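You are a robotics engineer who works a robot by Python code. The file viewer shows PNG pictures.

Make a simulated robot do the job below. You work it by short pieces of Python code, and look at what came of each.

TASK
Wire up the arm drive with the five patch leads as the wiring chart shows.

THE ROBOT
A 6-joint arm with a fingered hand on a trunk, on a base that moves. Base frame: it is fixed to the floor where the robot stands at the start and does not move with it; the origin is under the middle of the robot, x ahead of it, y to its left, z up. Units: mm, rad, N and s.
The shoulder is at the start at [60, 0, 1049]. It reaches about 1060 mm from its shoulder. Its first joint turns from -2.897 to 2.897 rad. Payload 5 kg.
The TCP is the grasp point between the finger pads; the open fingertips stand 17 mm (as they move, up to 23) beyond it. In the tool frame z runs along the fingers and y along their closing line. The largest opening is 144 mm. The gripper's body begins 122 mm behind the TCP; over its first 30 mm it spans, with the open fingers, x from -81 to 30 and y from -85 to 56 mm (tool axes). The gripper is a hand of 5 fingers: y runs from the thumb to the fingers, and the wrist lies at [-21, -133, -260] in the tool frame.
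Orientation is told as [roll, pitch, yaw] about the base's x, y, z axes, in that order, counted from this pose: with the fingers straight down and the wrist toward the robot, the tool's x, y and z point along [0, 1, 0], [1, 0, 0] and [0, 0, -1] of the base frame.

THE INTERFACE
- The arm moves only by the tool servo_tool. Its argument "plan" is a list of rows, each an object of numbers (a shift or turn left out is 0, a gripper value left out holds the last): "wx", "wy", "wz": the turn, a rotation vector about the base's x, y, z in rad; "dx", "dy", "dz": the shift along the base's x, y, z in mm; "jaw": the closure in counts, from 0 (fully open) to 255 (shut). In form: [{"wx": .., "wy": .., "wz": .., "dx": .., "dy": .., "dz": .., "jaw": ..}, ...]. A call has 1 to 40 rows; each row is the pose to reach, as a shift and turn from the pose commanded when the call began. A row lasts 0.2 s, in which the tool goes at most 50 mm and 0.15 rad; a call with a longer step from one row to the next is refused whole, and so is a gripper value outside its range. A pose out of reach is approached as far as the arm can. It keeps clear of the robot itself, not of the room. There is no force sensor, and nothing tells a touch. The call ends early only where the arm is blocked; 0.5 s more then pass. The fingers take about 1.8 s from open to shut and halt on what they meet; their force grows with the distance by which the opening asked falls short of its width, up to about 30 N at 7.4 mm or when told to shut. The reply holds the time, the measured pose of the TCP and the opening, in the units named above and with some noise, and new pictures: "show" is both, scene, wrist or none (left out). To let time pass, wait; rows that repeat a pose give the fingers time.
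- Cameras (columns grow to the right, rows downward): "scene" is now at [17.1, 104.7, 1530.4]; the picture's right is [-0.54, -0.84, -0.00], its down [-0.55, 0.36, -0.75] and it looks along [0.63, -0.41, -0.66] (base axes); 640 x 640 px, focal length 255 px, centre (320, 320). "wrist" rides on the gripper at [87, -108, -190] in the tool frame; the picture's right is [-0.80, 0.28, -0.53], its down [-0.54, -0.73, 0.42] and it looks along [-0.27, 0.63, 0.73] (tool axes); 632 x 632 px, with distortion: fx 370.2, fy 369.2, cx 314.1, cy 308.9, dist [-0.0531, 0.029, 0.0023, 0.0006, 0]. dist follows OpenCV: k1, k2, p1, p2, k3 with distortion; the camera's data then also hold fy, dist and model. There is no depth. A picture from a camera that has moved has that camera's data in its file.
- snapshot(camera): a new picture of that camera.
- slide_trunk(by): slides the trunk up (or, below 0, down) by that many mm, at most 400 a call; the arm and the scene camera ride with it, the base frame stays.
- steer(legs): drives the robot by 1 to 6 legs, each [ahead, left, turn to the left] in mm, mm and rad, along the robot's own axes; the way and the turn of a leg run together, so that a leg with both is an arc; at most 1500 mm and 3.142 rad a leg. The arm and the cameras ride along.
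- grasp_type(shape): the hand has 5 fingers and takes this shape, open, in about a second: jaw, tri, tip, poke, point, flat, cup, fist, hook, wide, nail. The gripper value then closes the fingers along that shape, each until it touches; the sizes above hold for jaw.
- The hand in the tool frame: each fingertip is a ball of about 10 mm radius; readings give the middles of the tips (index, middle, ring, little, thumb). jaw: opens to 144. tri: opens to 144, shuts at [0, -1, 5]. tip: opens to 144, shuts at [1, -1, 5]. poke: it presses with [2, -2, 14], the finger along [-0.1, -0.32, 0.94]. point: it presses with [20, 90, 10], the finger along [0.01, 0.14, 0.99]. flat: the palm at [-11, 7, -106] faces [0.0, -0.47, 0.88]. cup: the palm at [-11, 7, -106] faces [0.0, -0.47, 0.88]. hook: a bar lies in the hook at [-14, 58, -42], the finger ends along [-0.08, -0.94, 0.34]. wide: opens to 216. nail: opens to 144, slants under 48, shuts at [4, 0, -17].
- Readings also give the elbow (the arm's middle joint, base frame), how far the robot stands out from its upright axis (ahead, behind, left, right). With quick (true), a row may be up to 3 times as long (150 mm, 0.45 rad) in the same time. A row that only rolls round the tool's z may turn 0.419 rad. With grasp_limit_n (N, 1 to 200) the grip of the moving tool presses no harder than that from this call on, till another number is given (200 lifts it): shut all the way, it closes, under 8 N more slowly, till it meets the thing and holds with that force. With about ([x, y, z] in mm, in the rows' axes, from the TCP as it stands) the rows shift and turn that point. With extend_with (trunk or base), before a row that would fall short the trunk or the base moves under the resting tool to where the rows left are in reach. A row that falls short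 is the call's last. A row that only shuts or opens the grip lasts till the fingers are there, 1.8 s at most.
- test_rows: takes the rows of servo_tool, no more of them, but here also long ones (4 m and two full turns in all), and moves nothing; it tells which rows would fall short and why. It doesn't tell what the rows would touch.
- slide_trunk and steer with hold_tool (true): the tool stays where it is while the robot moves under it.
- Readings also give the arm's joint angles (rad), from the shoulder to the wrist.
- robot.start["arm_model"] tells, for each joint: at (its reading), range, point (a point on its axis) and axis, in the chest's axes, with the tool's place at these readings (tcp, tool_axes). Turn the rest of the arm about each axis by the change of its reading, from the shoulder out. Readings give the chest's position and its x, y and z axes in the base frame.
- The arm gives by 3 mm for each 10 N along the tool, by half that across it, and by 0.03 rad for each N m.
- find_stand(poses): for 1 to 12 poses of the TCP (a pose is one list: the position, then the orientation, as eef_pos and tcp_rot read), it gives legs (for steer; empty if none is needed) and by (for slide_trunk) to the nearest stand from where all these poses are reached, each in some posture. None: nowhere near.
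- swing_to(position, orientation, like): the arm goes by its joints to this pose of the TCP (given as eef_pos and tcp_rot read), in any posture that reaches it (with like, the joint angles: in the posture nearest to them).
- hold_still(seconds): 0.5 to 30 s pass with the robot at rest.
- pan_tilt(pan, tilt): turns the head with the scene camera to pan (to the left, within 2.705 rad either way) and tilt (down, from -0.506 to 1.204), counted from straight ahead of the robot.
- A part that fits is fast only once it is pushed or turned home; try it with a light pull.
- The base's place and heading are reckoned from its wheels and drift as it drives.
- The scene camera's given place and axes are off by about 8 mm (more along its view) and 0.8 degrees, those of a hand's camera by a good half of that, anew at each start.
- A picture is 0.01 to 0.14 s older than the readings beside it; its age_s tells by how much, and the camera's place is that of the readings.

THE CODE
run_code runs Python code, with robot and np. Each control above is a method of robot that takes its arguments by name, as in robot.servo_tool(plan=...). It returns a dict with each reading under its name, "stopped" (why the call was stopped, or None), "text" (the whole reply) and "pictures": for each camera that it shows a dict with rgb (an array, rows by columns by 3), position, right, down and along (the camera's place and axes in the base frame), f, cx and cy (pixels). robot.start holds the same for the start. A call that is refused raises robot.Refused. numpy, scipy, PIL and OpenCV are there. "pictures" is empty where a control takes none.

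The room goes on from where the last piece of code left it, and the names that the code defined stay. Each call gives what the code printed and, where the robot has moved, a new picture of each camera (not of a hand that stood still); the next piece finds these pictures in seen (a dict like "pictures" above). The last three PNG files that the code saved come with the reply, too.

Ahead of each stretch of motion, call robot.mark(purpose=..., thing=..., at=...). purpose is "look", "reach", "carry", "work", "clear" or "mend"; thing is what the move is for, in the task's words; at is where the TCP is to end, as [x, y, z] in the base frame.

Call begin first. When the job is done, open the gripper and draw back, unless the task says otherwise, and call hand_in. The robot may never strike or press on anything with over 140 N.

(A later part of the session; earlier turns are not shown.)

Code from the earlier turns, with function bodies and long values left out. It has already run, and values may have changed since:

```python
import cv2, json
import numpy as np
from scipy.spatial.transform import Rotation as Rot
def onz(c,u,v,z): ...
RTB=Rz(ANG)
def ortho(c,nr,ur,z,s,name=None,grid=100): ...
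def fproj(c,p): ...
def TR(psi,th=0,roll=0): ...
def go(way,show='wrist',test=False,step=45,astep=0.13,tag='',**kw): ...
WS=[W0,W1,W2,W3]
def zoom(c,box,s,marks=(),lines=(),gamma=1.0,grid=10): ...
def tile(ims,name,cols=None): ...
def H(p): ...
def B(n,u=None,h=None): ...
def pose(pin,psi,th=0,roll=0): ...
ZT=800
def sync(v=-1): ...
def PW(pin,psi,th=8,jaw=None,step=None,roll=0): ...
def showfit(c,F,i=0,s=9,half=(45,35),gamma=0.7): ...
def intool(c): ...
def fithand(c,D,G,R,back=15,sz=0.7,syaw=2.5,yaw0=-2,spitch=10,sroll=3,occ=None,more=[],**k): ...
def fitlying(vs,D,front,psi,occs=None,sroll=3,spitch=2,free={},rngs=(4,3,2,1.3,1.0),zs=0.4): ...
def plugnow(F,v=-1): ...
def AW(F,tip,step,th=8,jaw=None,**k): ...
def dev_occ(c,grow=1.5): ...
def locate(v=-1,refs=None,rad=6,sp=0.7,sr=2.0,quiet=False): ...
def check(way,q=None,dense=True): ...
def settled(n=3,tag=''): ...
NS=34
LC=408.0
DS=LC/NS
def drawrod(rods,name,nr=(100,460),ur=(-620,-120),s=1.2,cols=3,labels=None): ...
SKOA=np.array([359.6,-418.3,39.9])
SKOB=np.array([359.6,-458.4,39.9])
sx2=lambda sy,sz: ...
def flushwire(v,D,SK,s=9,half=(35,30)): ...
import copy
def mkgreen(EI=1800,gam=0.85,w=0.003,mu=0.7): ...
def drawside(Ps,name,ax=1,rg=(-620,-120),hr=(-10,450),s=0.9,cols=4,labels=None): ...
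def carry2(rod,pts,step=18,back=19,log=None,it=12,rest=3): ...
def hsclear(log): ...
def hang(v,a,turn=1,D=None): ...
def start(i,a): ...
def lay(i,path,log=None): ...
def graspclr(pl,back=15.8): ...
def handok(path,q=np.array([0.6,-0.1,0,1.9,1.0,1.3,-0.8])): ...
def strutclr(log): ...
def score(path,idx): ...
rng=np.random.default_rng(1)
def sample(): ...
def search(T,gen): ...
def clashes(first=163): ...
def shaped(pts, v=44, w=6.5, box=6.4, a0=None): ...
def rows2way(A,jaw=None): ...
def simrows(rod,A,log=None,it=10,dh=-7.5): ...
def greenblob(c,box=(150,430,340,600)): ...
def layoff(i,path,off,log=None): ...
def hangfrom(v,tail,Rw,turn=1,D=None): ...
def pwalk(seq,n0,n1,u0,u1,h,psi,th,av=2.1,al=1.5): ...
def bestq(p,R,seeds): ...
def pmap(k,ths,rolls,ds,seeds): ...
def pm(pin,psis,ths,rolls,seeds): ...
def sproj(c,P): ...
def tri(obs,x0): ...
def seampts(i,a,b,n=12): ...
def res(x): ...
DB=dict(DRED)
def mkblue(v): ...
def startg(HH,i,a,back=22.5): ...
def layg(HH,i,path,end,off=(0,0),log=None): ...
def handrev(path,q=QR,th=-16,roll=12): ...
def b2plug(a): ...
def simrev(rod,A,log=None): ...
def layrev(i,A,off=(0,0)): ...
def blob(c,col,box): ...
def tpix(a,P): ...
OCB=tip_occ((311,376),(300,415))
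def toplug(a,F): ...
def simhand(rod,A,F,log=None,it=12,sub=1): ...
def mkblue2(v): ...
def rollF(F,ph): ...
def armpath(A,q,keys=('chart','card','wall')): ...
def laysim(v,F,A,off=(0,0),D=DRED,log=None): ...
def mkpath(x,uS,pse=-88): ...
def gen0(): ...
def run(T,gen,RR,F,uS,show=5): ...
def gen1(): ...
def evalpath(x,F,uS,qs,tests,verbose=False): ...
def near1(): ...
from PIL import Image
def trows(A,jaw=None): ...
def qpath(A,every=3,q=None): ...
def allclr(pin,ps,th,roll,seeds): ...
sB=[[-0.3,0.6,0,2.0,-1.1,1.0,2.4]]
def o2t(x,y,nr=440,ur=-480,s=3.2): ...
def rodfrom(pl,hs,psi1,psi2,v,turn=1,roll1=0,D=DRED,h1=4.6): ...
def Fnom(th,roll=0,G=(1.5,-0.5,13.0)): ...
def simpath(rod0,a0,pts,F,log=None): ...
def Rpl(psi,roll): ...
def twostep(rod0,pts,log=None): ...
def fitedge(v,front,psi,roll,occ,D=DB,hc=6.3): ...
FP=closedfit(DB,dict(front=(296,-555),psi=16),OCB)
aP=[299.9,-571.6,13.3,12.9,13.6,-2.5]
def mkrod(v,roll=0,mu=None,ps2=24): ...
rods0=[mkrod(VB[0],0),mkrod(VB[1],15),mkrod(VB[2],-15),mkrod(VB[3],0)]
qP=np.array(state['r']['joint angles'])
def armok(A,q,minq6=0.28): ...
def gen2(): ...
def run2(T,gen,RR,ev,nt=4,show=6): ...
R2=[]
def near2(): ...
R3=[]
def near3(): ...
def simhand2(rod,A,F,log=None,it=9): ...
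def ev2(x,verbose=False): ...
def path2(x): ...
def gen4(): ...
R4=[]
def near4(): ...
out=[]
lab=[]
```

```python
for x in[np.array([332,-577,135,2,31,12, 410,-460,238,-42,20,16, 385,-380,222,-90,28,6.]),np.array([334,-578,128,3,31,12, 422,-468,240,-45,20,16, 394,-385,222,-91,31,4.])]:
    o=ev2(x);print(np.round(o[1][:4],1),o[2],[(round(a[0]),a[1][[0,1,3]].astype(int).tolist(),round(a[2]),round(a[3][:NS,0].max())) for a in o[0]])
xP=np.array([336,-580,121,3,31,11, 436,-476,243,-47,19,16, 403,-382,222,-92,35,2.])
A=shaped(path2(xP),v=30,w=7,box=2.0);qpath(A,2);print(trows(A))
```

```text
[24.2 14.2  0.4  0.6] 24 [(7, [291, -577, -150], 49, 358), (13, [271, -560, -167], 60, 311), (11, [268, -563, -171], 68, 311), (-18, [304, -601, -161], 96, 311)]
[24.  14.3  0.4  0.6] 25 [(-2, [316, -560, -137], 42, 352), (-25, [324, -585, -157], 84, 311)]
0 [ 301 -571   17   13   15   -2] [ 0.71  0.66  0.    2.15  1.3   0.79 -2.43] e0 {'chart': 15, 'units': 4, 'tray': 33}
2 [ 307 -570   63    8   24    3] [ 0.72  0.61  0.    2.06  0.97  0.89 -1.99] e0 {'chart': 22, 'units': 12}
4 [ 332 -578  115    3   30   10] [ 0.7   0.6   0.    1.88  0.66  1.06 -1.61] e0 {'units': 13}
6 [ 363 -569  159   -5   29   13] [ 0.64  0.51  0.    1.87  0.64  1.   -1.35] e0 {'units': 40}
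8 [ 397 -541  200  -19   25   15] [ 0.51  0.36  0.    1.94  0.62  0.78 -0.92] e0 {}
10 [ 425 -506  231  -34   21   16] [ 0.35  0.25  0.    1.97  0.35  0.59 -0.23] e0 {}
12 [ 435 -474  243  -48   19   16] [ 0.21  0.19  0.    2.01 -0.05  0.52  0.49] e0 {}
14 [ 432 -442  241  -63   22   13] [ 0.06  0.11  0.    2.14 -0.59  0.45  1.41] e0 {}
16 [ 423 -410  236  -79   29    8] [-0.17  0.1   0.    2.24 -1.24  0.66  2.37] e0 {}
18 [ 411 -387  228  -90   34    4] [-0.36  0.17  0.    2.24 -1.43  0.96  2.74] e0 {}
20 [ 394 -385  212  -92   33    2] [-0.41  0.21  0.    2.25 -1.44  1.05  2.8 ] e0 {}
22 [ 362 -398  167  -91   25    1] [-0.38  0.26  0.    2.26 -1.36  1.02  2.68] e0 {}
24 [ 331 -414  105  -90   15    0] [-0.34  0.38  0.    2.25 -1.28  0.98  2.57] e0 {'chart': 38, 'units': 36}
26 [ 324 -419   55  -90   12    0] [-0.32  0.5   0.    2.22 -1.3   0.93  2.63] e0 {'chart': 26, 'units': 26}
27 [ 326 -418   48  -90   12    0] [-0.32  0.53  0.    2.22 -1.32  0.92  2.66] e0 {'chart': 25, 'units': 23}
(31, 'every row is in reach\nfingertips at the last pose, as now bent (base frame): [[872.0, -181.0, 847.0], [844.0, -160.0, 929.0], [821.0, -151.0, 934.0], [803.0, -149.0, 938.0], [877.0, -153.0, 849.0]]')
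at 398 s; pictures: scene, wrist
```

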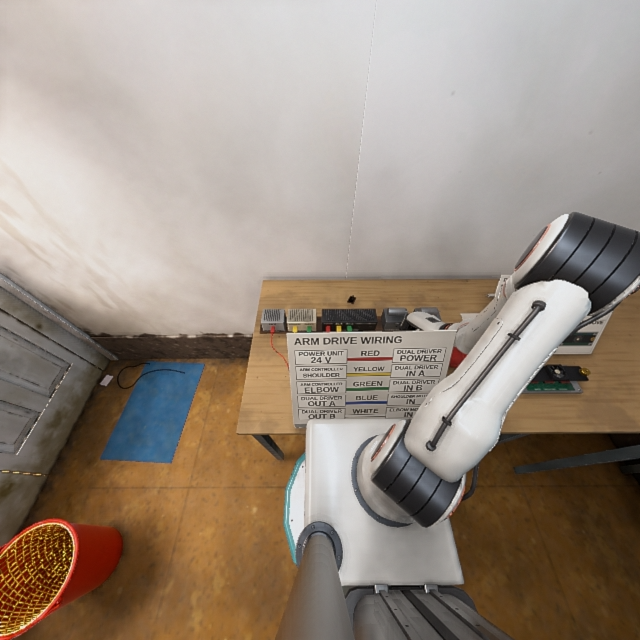

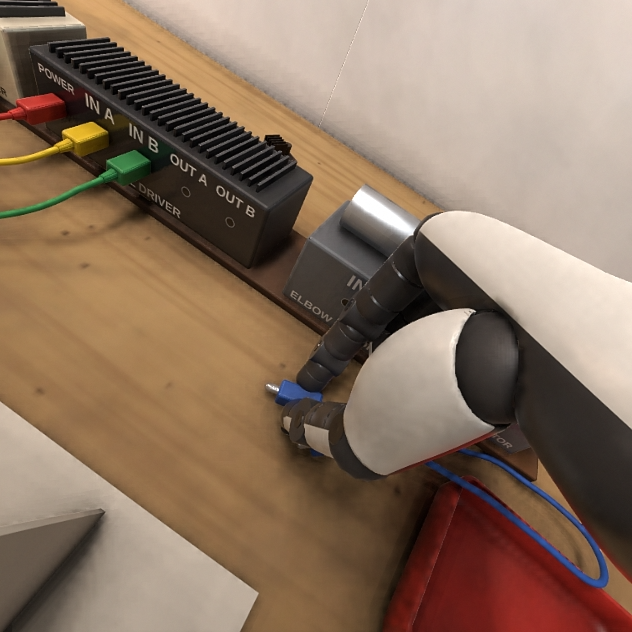

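```python
A=shaped(path2(xP),v=29,w=6.5,box=2.5);print(len(A))
robot.mark(purpose='carry',thing='first blue plug to OUT A',at=[float(x) for x in pose((326,-418,48),-90,12)[0]])
r=go(rows2way(A),show='both',astep=0.15,step=50,tag='b2 front');settled();locate(refs=[96,97,85],sp=1.5,sr=3,rad=8);print(r['fingertips'])
c=WS[-1];zoom(c,(230,320,400,470),6).save('a.png')
```

```text
30
t 405.6 T [ 324.6 -417.9   53.2] err [0.8 1.  0.5] [-2.  5. -1.] w 3.9 q [-0.326, 0.532, 0.0, 2.199, -1.307, 0.929, 2.639]
W 130
settled after 1 d 0.0032
locate 130 specks 8 obs 56 med 0.38 dp [ 0.506 -0.29  -0.384 -0.84   1.055 -1.838] sd [0.194 0.343 0.503 0.875 1.222 0.596]
pin [ 327.32 -417.44   47.67] psi -90.22 th 11.77 roll 0.17
[[2.2, 10.1, 5.5], [-11.9, -2.5, -84.2], [-36.0, -5.2, -93.7], [-53.2, -7.1, -100.8], [3.1, -18.3, 4.7]]
at 406 s; pictures: scene, wrist, a.png
```

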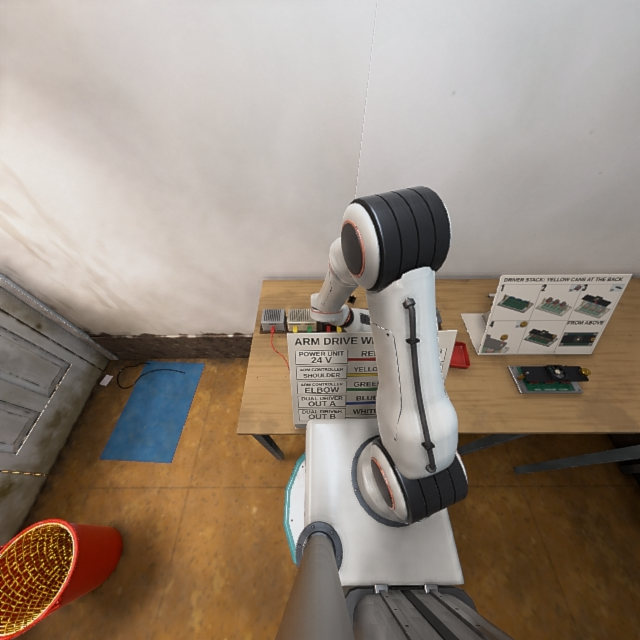

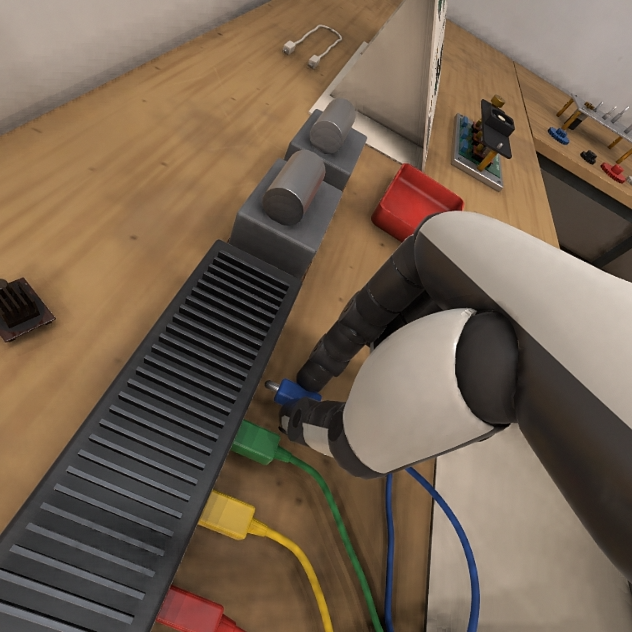

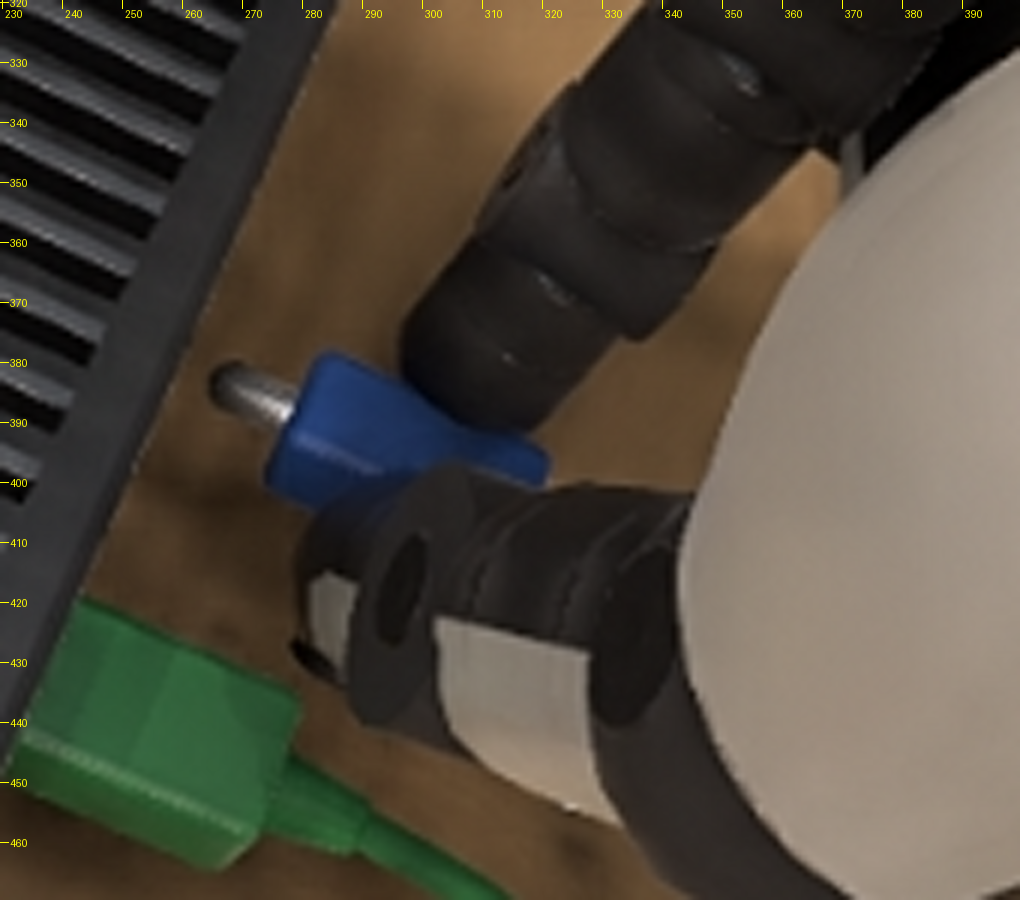

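```python
c=WS[-1];FPa=fithand(c,DB,FP['G'],FP['R'],occ=OCB,sz=1.5,syaw=6,yaw0=-4,rngs=(4,3,2,1.3,1.0));showfit(intool(c),FPa,0).save('a.png');plugnow(FPa);print(SKOA,SKOB)
```

```text
G [ 1.04 -2.79 13.91] tip [24.6  -2.75 18.98] ypr [ 0.1 12.1  5.8] sd [0.22 0.86 1.42 2.33 2.99 2.01] cost 8/68
tip [ 353.29 -415.82   38.8 ] heading left -0.3 pitch up -0.4 roll 5.6
[ 359.6 -418.3   39.9] [ 359.6 -458.4   39.9]
at 406 s; pictures: a.png
```

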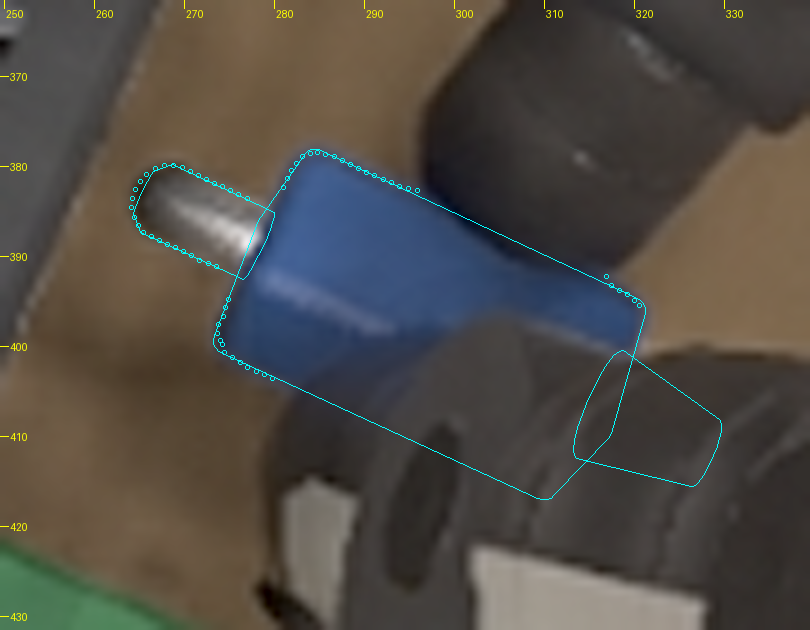

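```python
sync();FPa=fithand(WS[-1],DB,np.array([1,-2.5,14.2]),FPa['R'],occ=OCB,sz=0.5,syaw=6,yaw0=-2,rngs=(2,1.3,1.0));plugnow(FPa)
way=[AW(FPa,(355.5,-418.6,40.2),50,th=12.5),AW(FPa,(357.5,-418.4,40.0),50,th=12.5),AW(FPa,(360,-418.3,39.9),50,th=12.5),AW(FPa,(362.8,-418.3,39.9),50,th=12.5)]
check(way,dense=False)
robot.mark(purpose='work',thing='first blue plug into OUT A',at=[float(x) for x in way[-1][0]])
r=go(way,tag='b2 in1');settled();locate(refs=[130,97,98],sp=1.0,sr=2.5);print(r['fingertips'])
c=WS[-1];FPb=fithand(c,DB,FPa['G'],FPa['R'],occ=OCB|dev_occ(c,2.5),sz=0.5,syaw=8,yaw0=-1,use=(0,2),rngs=(4,3,2,1.3,1.0));plugnow(FPb);showfit(intool(c),FPb,0).save('a.png')
```

```text
G [ 0.95 -2.68 14.18] tip [24.48 -2.54 19.38] ypr [ 0.3 12.5  6.3] sd [0.13 0.58 0.91 2.27 3.   2.05] cost 8/68
tip [ 353.25 -416.03   38.39] heading left -0.6 pitch up -0.7 roll 6.2
[ 329. -420.   49.] [-0.32  0.52  0.    2.22 -1.33  0.91  2.67] err 0 {'chart': '25(16)', 'units': '20(3)'}
[ 331. -420.   49.] [-0.31  0.53  0.    2.21 -1.33  0.91  2.66] err 0 {'chart': '27(16)', 'units': '18(3)'}
[ 334. -420.   49.] [-0.31  0.53  0.    2.2  -1.33  0.91  2.66] err 0 {'chart': '29(16)', 'units': '15(3)'}
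[ 337. -420.   49.] [-0.31  0.54  0.    2.2  -1.33  0.91  2.65] err 0 {'chart': '32(16)', 'units': '12(3)'}
t 406.9 T [ 332.6 -421.7   54.7] err [-2.2 -0.3  1.2] [-7.  2.  6.] w 4.9 q [-0.314, 0.531, 0.0, 2.196, -1.333, 0.92, 2.646]
W 131
settled after 1 d 0.0054
locate 131 specks 10 obs 136 med 0.59 dp [-0.101 -0.247  1.059  0.947 -0.116 -1.962] sd [0.059 0.093 0.2   0.506 0.843 0.342]
pin [ 335.06 -421.25   50.08] psi -89.36 th 12.48 roll 0.29
[[2.2, 10.1, 5.5], [-11.8, -2.3, -84.0], [-36.0, -6.1, -93.0], [-53.2, -7.1, -100.8], [1.3, -18.2, 5.0]]
G [ 0.16 -2.53 14.22] tip [23.77 -4.14 18.8 ] ypr [-3.8 11.   6.9] sd [0.14 0.65 1.01 2.21 3.41 2.36] cost 7/40
tip [ 360.24 -417.87   41.51] heading left 4.5 pitch up 1.5 roll 6.5
at 407 s; pictures: scene, wrist, a.png
```

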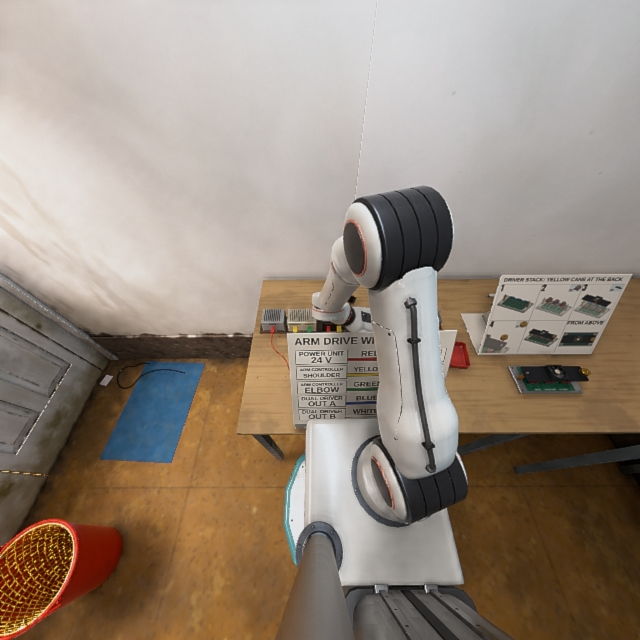

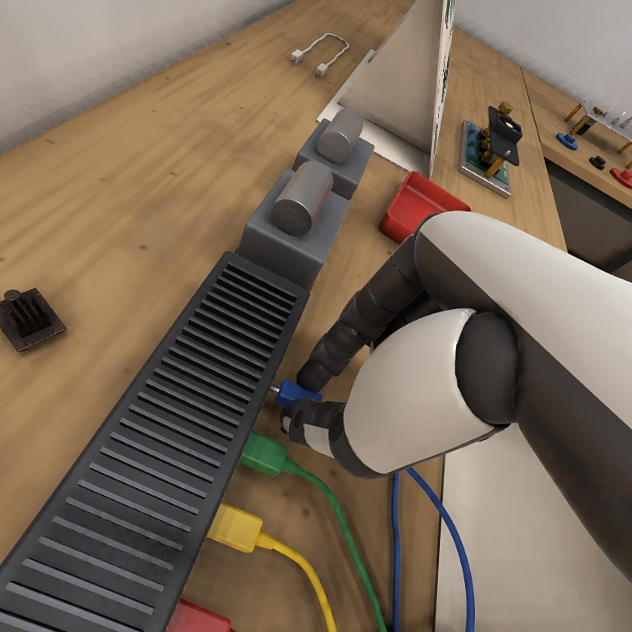

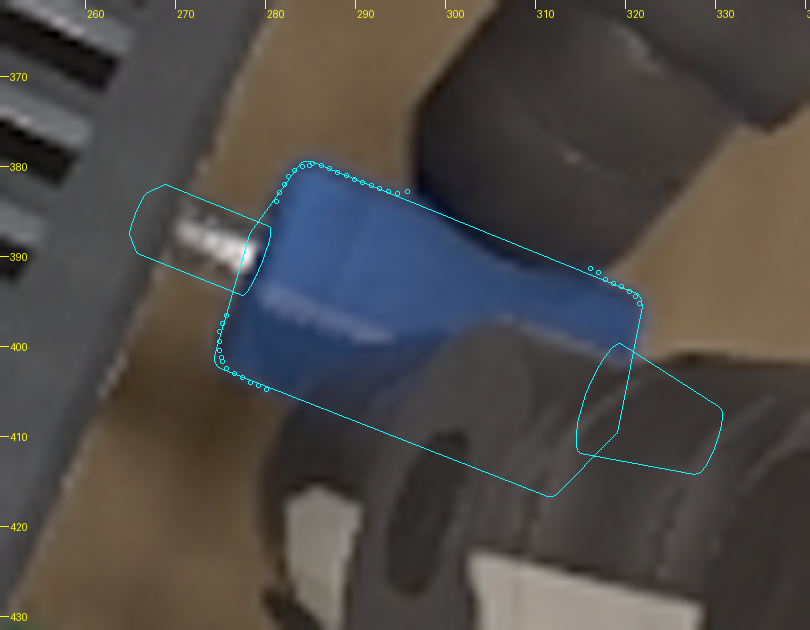

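```python
way=[AW(FPa,(360.2,-418.3,38.8),50,th=12.5),AW(FPa,(360.2,-418.2,37.7),50,th=12.3),AW(FPa,(362,-418.2,37.7),50,th=12.3),AW(FPa,(364.5,-418.1,37.9),50,th=12.3)]
r=go(way,tag='b2 in2');settled();locate(refs=[131,130,98],sp=1.0,sr=2.5);print(r['fingertips'])
c=WS[-1];FPc=fithand(c,DB,FPb['G'],FPb['R'],occ=OCB|dev_occ(c,2.5),sz=0.5,syaw=8,yaw0=-1,use=(0,2),rngs=(4,3,2,1.3,1.0));plugnow(FPc);showfit(intool(c),FPc,0).save('a.png')
```

```text
t 408.2 T [ 334.8 -421.7   52.1] err [-1.8 -0.5  0.5] [-7. -1.  8.] w 5.5 q [-0.312, 0.541, 0.0, 2.189, -1.337, 0.916, 2.649]
W 132
settled after 1 d 0.0047
locate 132 specks 10 obs 216 med 0.59 dp [-1.238 -0.29  -1.54  -0.48  -4.691 -0.026] sd [0.04  0.061 0.144 0.442 0.855 0.35 ]
pin [ 337.42 -421.26   47.13] psi -89.30 th 12.83 roll 0.22
[[2.0, 8.0, 4.8], [-11.8, -2.3, -84.0], [-35.7, -5.6, -94.6], [-53.2, -7.1, -100.8], [-0.3, -16.1, 4.1]]
G [-1.97 -0.07 14.1 ] tip [21.54 -2.46 18.86] ypr [-5.7 11.5  6.9] sd [0.16 0.59 0.9  2.39 2.71 1.88] cost 7/35
tip [ 360.51 -419.55   38.17] heading left 6.4 pitch up 1.3 roll 6.6
at 408 s; pictures: scene, wrist, a.png
```

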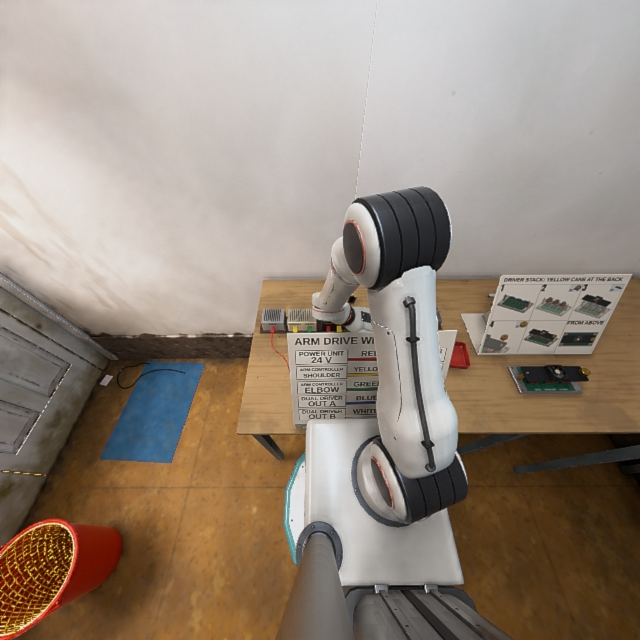

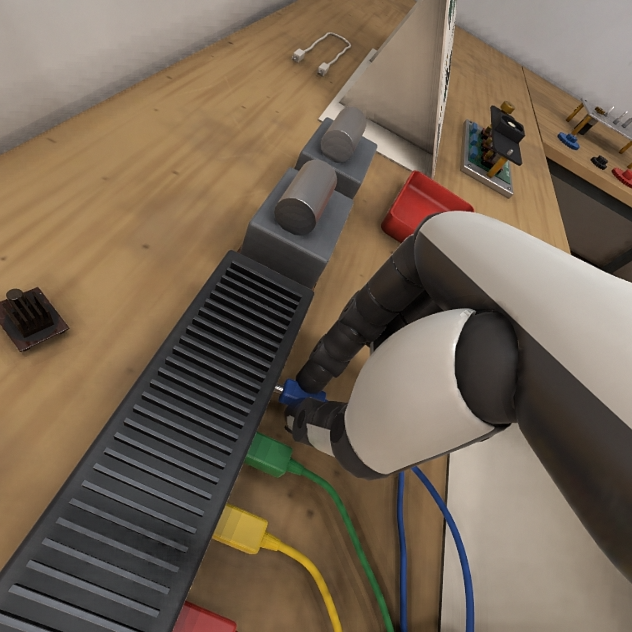

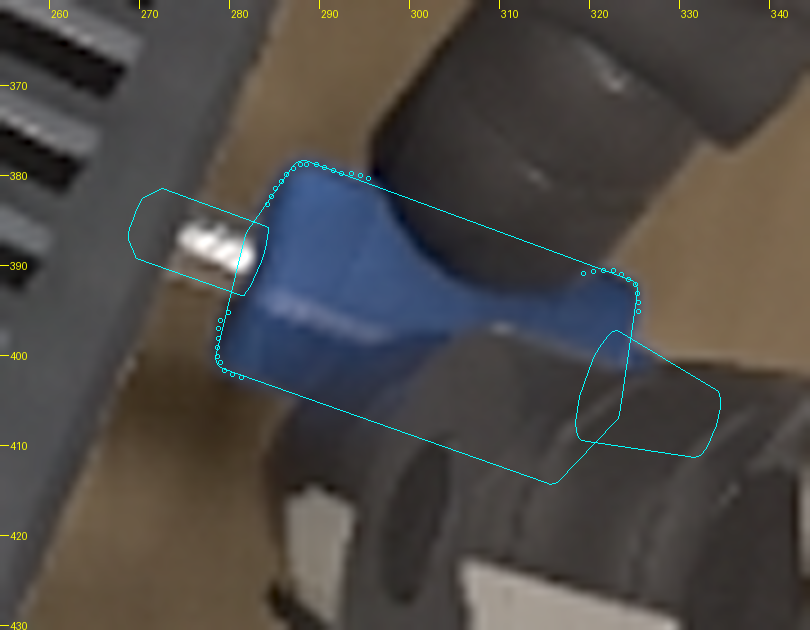

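```python
ims=[]
for v in(124,125,126,127,128,129):
    c=WS[v];us=np.arange(-385,-475,-1/7);hs_=np.arange(56,26,-1/7);U_,Hh=np.meshgrid(us,hs_);uv=fproj(c,B(np.c_[np.full(U_.size,359.6),U_.ravel(),Hh.ravel()])).reshape(U_.shape+(2,)).astype(np.float32)
    im=cv2.remap(c['rgb'],uv[...,0],uv[...,1],cv2.INTER_CUBIC);im=np.ascontiguousarray((255*(im/255.)**0.55).astype(np.uint8))
    for S in(SKOA,SKOB): cv2.drawMarker(im,(int(round((-385-S[1])*7)),int(round((56-S[2])*7))),(0,255,255),cv2.MARKER_CROSS,9,1)
    ims.append(Image.fromarray(im))
tile(ims,'a.png',cols=2)
```

```text
at 408 s; pictures: a.png
```

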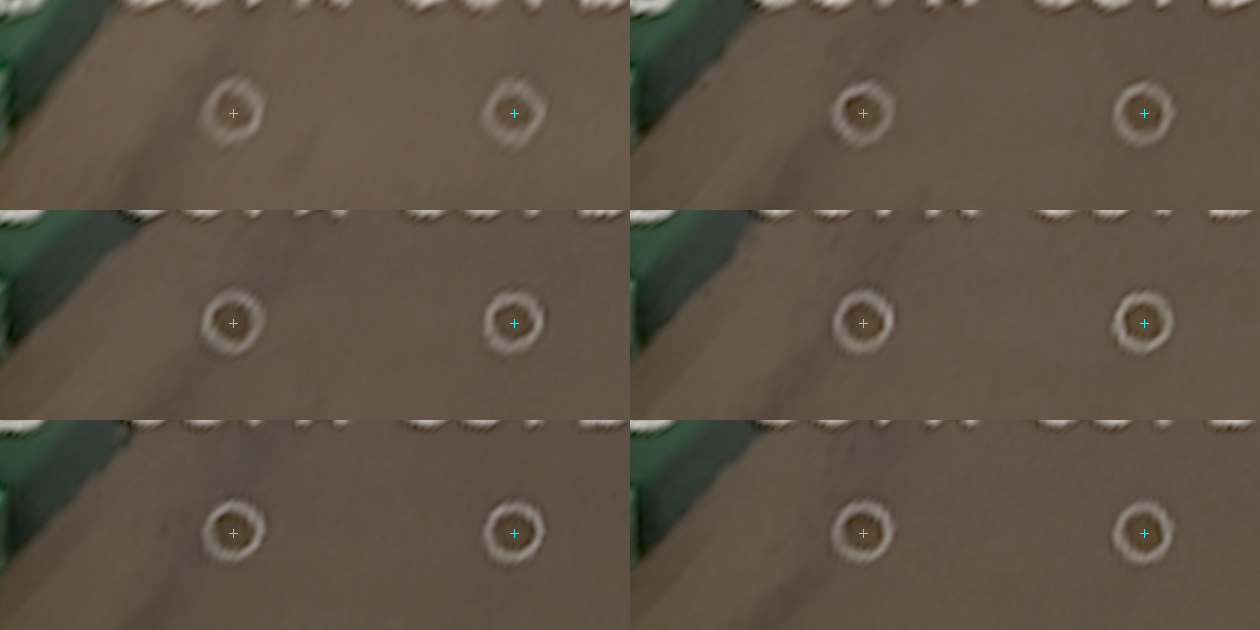

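```python
way=[PW((332,-421,47.5),-90,12.3),PW((324,-423,44),-91,11.5),PW((316,-433,34),-95,10),PW((309,-445,23),-101,9),PW((307,-449,17),-103,9),PW((307,-449,15.3),-103,9),PW((307,-449,15.3),-103,9,207)]
check(way,dense=False)
robot.mark(purpose='mend',thing='first blue plug: set down for a deeper grip',at=[float(x) for x in way[-1][0]])
r=go(way,tag='b2 setdown');settled();locate(refs=[130,131,102],sp=1.5,sr=3);print(r['fingertips'])
c=WS[-1];zoom(c,(230,320,400,470),6).save('a.png')
```

```text
[ 332. -421.   47.] [-0.31  0.53  0.    2.2  -1.33  0.91  2.66] err 0 {'chart': '29(16)', 'units': '17(3)'}
[ 324. -423.   44.] [-0.31  0.54  0.    2.21 -1.31  0.92  2.65] err 0 {'chart': '27(16)', 'units': '25(0)'}
[ 316. -433.   34.] [-0.29  0.57  0.    2.19 -1.26  0.94  2.63] err 0 {'chart': '30(16)', 'units': '30(0)'}
[ 309. -445.   23.] [-0.27  0.61  0.    2.15 -1.19  0.97  2.63] err 0 {'chart': '36(16)', 'units': '33(0)'}
[ 307. -449.   17.] [-0.26  0.63  0.    2.14 -1.18  0.97  2.64] err 0 {'chart': '37(16)', 'units': '34(0)'}
[ 307. -449.   15.] [-0.26  0.63  0.    2.14 -1.18  0.97  2.65] err 0 {'chart': '37(16)', 'units': '34(0)'}
[ 307. -449.   15.] [-0.26  0.63  0.    2.14 -1.18  0.97  2.65] err 0 {'chart': '37(16)', 'units': '34(0)'}
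t 410.9 T [ 303.4 -449.7   20.1] err [-1.6  0.1  0. ] [-0.  1.  7.] w 26.8 q [-0.26, 0.63, 0.0, 2.136, -1.185, 0.974, 2.646]
W 133
settled after 1 d 0.0038
locate 133 specks 9 obs 85 med 0.49 dp [-0.174  0.544 -0.154  2.038  1.428 -0.448] sd [0.099 0.108 0.211 0.841 0.875 0.484]
pin [ 306.99 -450.28   15.4 ] psi -102.73 th 9.07 roll 0.06
[[-0.1, 24.6, 6.4], [-12.2, -4.3, -67.9], [-36.1, -10.6, -78.6], [-52.8, -11.1, -89.6], [0.1, -25.8, 5.1]]
at 411 s; pictures: scene, wrist, a.png
```

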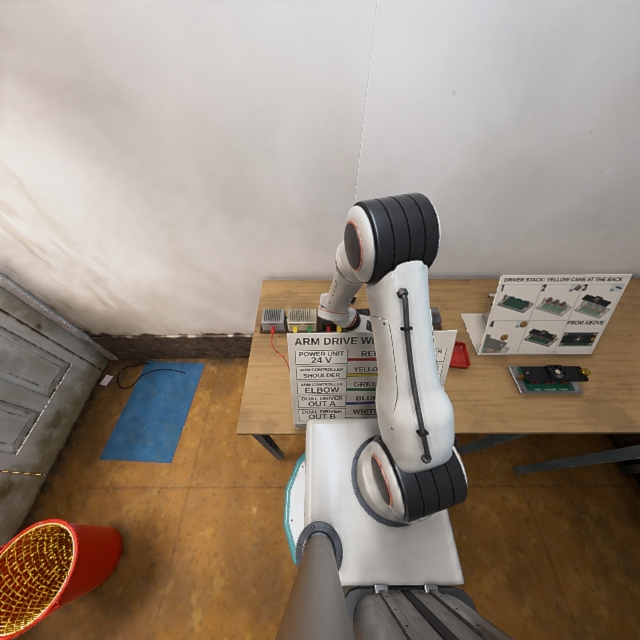

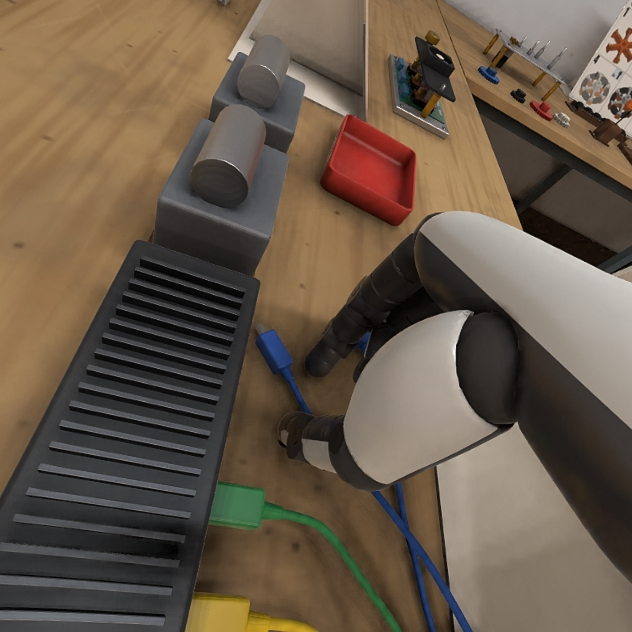

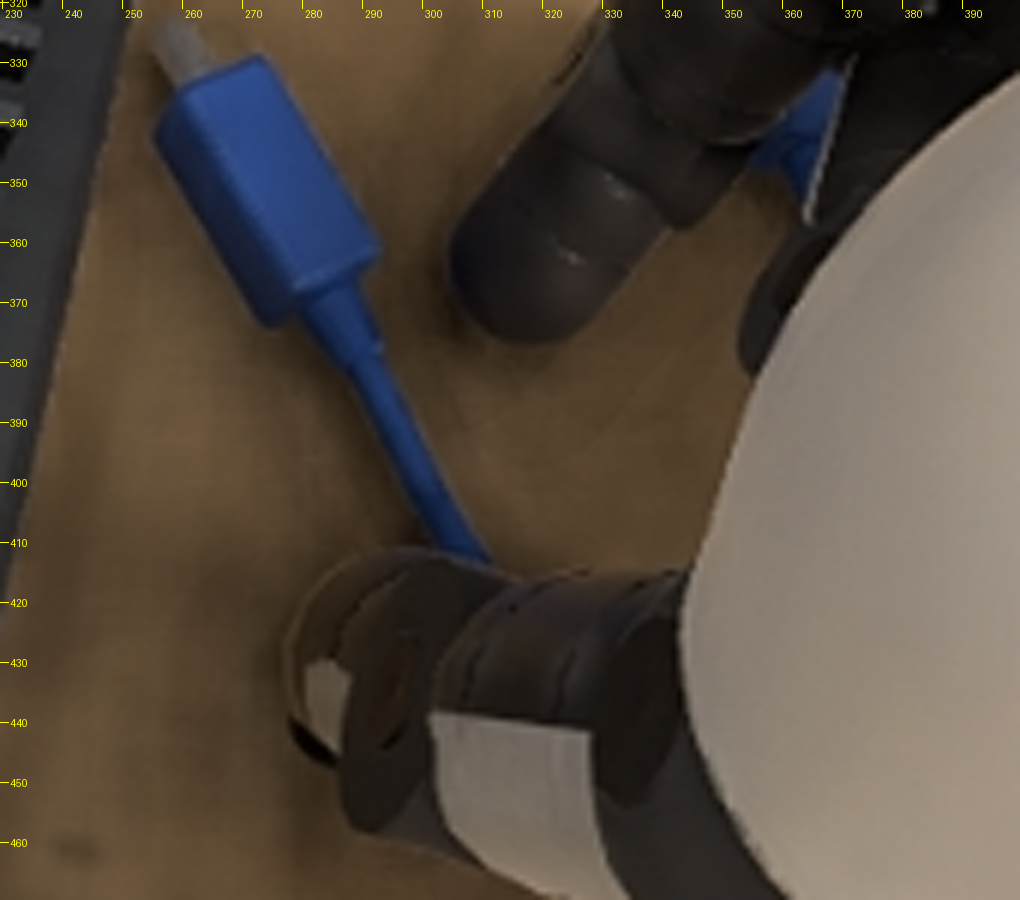

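```python
c=WS[133];ortho(c,(160,380),(-600,-320),ZT+4,4,'o.png',20)
f0=H(onz(c,264,334,ZT+8));r0=H(onz(c,285,365,ZT+8));print(f0,r0,np.degrees(np.arctan2(*(f0-r0)[[1,0]]))-90)
FP=fitlying([133],DB,f0,np.degrees(np.arctan2(*(f0-r0)[[1,0]]))-90,occs=[dev_occ(c,2)],sroll=10);showfit(c,FP).save('a.png')
print(H(onz(c,360,343,ZT+10)),H(onz(c,367,333,ZT+10)))
```

```text
[ 339.746 -487.344    8.   ] [ 321.877 -468.854    8.   ] -135.97952364203528
front [ 339.02 -488.95    4.19] psi -140.5 pitch up -1.3 roll 7.1 cost 14/137 {}
[ 266.442 -502.357   10.   ] [ 260.346 -513.329   10.   ]
at 411 s; pictures: o.png, a.png
```

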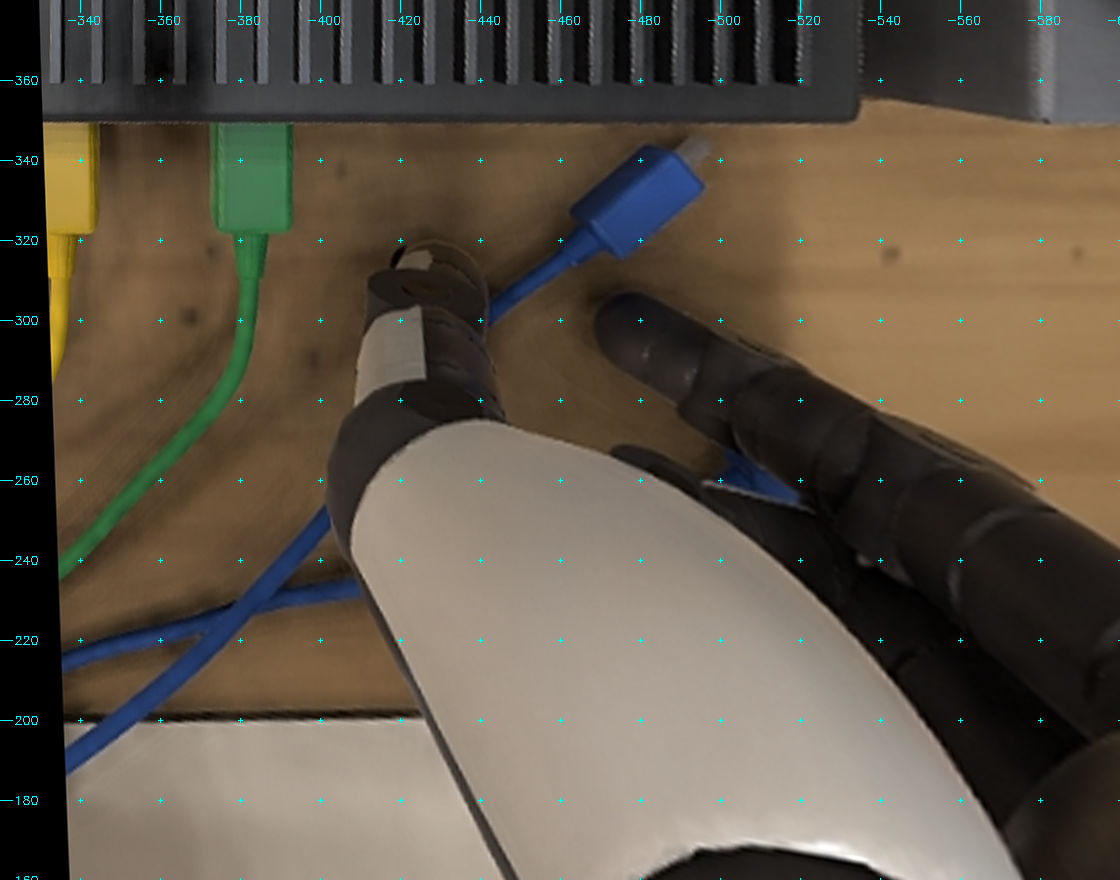

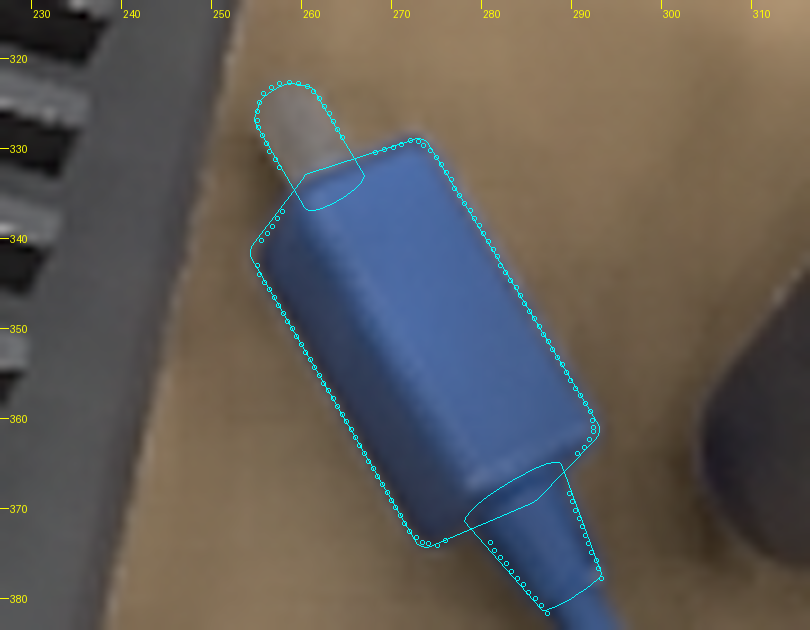

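```python
for ps in(-100,-106,-112,-118): print(ps,allclr((328.6,-481.6,10),ps,8,0,sB),'|',allclr((303,-474,10),ps-8,8,0,sB))
sync()
way=[PW((309,-455,26),-103,8.5,203),PW((322,-474,29),-105,8,199),PW((328,-481,23),-106,8,199),PW((328.4,-481.5,14),-106,8,199),PW((328.4,-481.5,10.5),-106,8,199),PW((328.4,-481.5,9.5),-106,8,199)]
check(way,dense=False)
```

```text
-100 un 14(0) q [-0.2, 0.7, 2.1, -1.2, 0.9, 2.6] | un 32(2) q [-0.2, 0.7, 2.1, -1.1, 1.0, 2.6]
-106 un  9(2) q [-0.2, 0.7, 2.1, -1.2, 1.0, 2.6] | un 27(2) q [-0.2, 0.7, 2.1, -1.1, 1.0, 2.6]
-112 un  4(2) q [-0.2, 0.7, 2.0, -1.1, 1.1, 2.6] | un 21(2) q [-0.2, 0.7, 2.0, -1.0, 1.1, 2.6]
-118 un -1(2) q [-0.2, 0.7, 2.0, -1.0, 1.1, 2.6] | un 16(2) q [-0.2, 0.7, 2.0, -1.0, 1.2, 2.6]
[ 309. -455.   26.] [-0.24  0.6   0.    2.14 -1.17  0.99  2.6 ] err 0 {'chart': '43(16)', 'units': '32(0)'}
[ 322. -474.   29.] [-0.19  0.62  0.    2.09 -1.16  1.01  2.54] err 0 {'units': '17(0)'}
[ 328. -481.   23.] [-0.17  0.64  0.    2.06 -1.16  1.01  2.54] err 0 {'units': '11(0)'}
[ 328. -481.   14.] [-0.17  0.67  0.    2.06 -1.16  1.    2.56] err 0 {'units': '10(1)'}
[ 328. -481.   10.] [-0.17  0.68  0.    2.05 -1.17  0.99  2.57] err 0 {'units': '10(2)'}
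[ 328. -481.    9.] [-0.17  0.68  0.    2.05 -1.17  0.99  2.57] err 0 {'units': '9(2)'}
at 411 s; pictures: none, as the robot has not moved
```

```python
robot.mark(purpose='mend',thing='first blue plug',at=[float(x) for x in way[-1][0]])
r=go(way,tag='b3 down');settled();locate(refs=[133,102],sp=1.5,sr=3);print(r['fingertips'])
c=WS[-1];print([H(c['tp']+c['tR']@np.array(r['fingertips'][k])).round(1) for k in(0,4)]);zoom(c,(230,320,400,470),6).save('a.png')
```

```text
t 412.3 T [ 326.2 -481.8   17.7] err [-0.2  0.3  3.4] [ 3. -2.  3.] w 30.8 q [-0.173, 0.67, 0.0, 2.049, -1.159, 0.993, 2.553]
W 134
settled after 1 d 0.0031
locate 134 specks 6 obs 16 med 0.2 dp [ 0.516 -0.527 -0.594  0.441  0.778 -1.188] sd [0.173 0.123 0.238 1.148 1.094 0.718]
pin [ 329.11 -480.88   13.06] psi -105.84 th 7.98 roll -0.25
[[-0.4, 26.9, 6.2], [-12.7, -5.0, -67.1], [-36.1, -10.6, -78.6], [-51.6, -11.5, -87.8], [-0.8, -26.7, 4.5]]
[array([ 320.3, -507.4,   11.6]), array([ 334.3, -455.7,   13.4])]
at 412 s; pictures: scene, wrist, a.png
```

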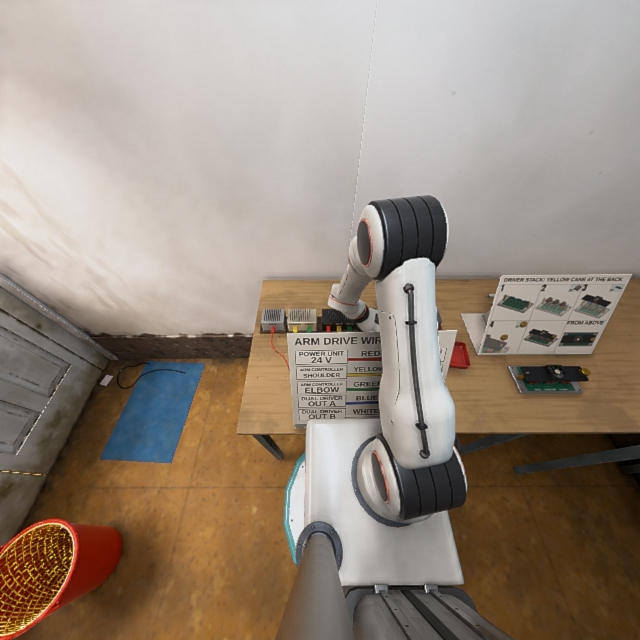

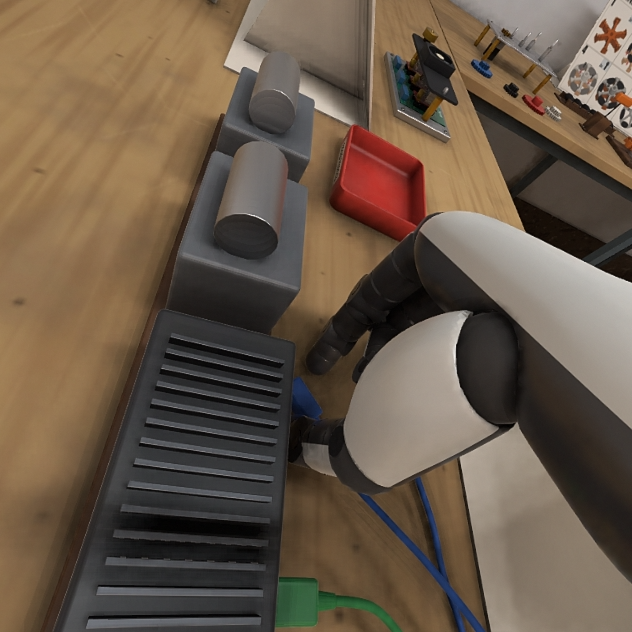

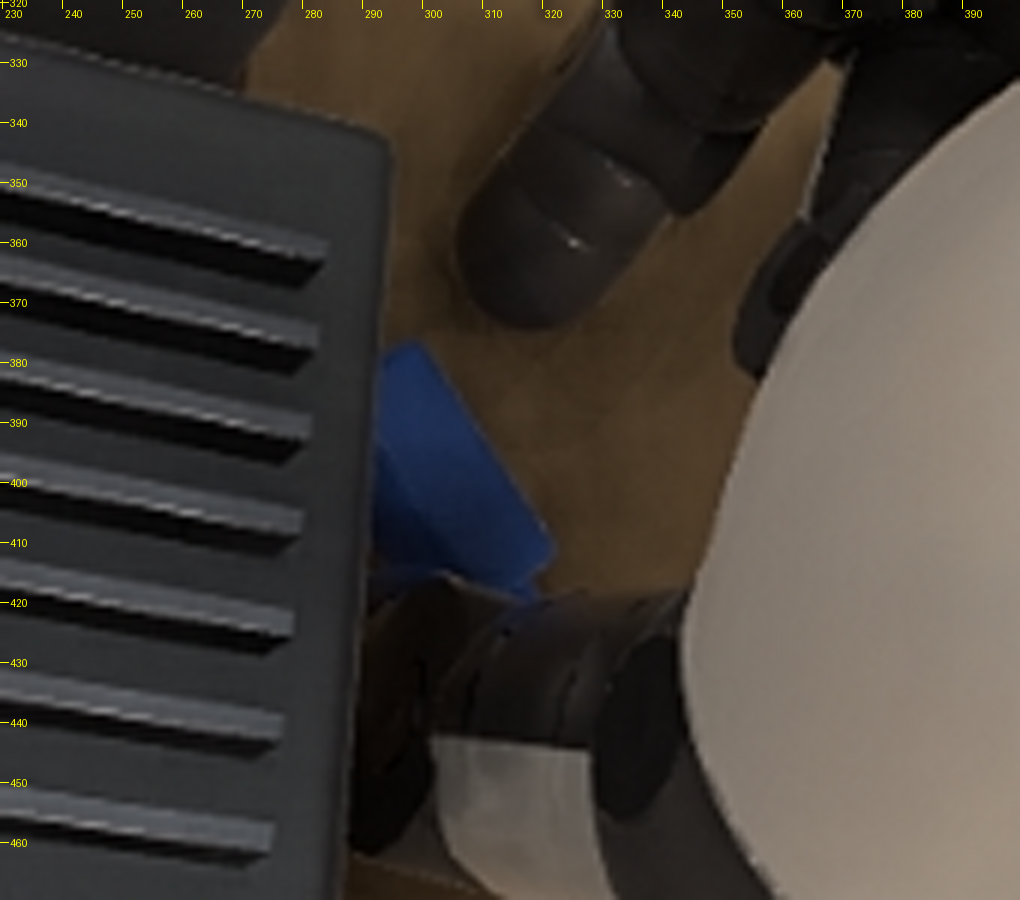

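```python
way=[PW((328.4,-481.5,12.8),-106,8,199),PW((328.4,-481.5,12.8),-106,8,255),PW((321,-479,13),-108,8,255),PW((310,-475,13),-112,8,255),PW((303,-472,13),-115,8,255),PW((303,-472,13),-115,8,207)]
check(way,dense=False)
r=go(way,tag='b3 drag',grasp_limit_n=8);settled();locate(refs=[133,134,102],sp=1.5,sr=3);print(r['fingertips'])
c=WS[-1];zoom(c,(230,320,400,470),6).save('a.png')
```

```text
[ 328. -481.   13.] [-0.17  0.67  0.    2.06 -1.17  0.99  2.56] err 0 {'units': '10(1)'}
[ 328. -481.   13.] [-0.17  0.67  0.    2.06 -1.17  0.99  2.56] err 0 {'units': '10(1)'}
[ 321. -479.   13.] [-0.18  0.67  0.    2.06 -1.14  1.01  2.58] err 0 {'units': '16(2)'}
[ 310. -475.   13.] [-0.19  0.67  0.    2.06 -1.09  1.04  2.59] err 0 {'units': '22(2)'}
[ 303. -472.   13.] [-0.19  0.67  0.    2.06 -1.06  1.06  2.61] err 0 {'units': '26(2)'}
[ 303. -472.   13.] [-0.19  0.67  0.    2.06 -1.06  1.06  2.61] err 0 {'units': '26(2)'}
t 415.7 T [ 299.7 -471.5   18.5] err [-1.2  0.9  0.7] [0. 2. 3.] w 28.3 q [-0.202, 0.668, 0.0, 2.053, -1.059, 1.07, 2.601]
W 135
settled after 1 d 0.0044
locate 135 specks 6 obs 52 med 0.99 dp [-0.022 -0.687  0.121 -0.973 -0.415 -0.1  ] sd [0.081 0.086 0.184 0.773 1.09  0.504]
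pin [ 302.8  -471.27   13.73] psi -114.90 th 8.00 roll 0.25
[[0.3, 24.4, 6.7], [-12.0, -5.7, -67.7], [-34.8, -8.2, -79.8], [-51.9, -11.0, -91.2], [-0.2, -24.4, 3.9]]
at 416 s; pictures: scene, wrist, a.png
```

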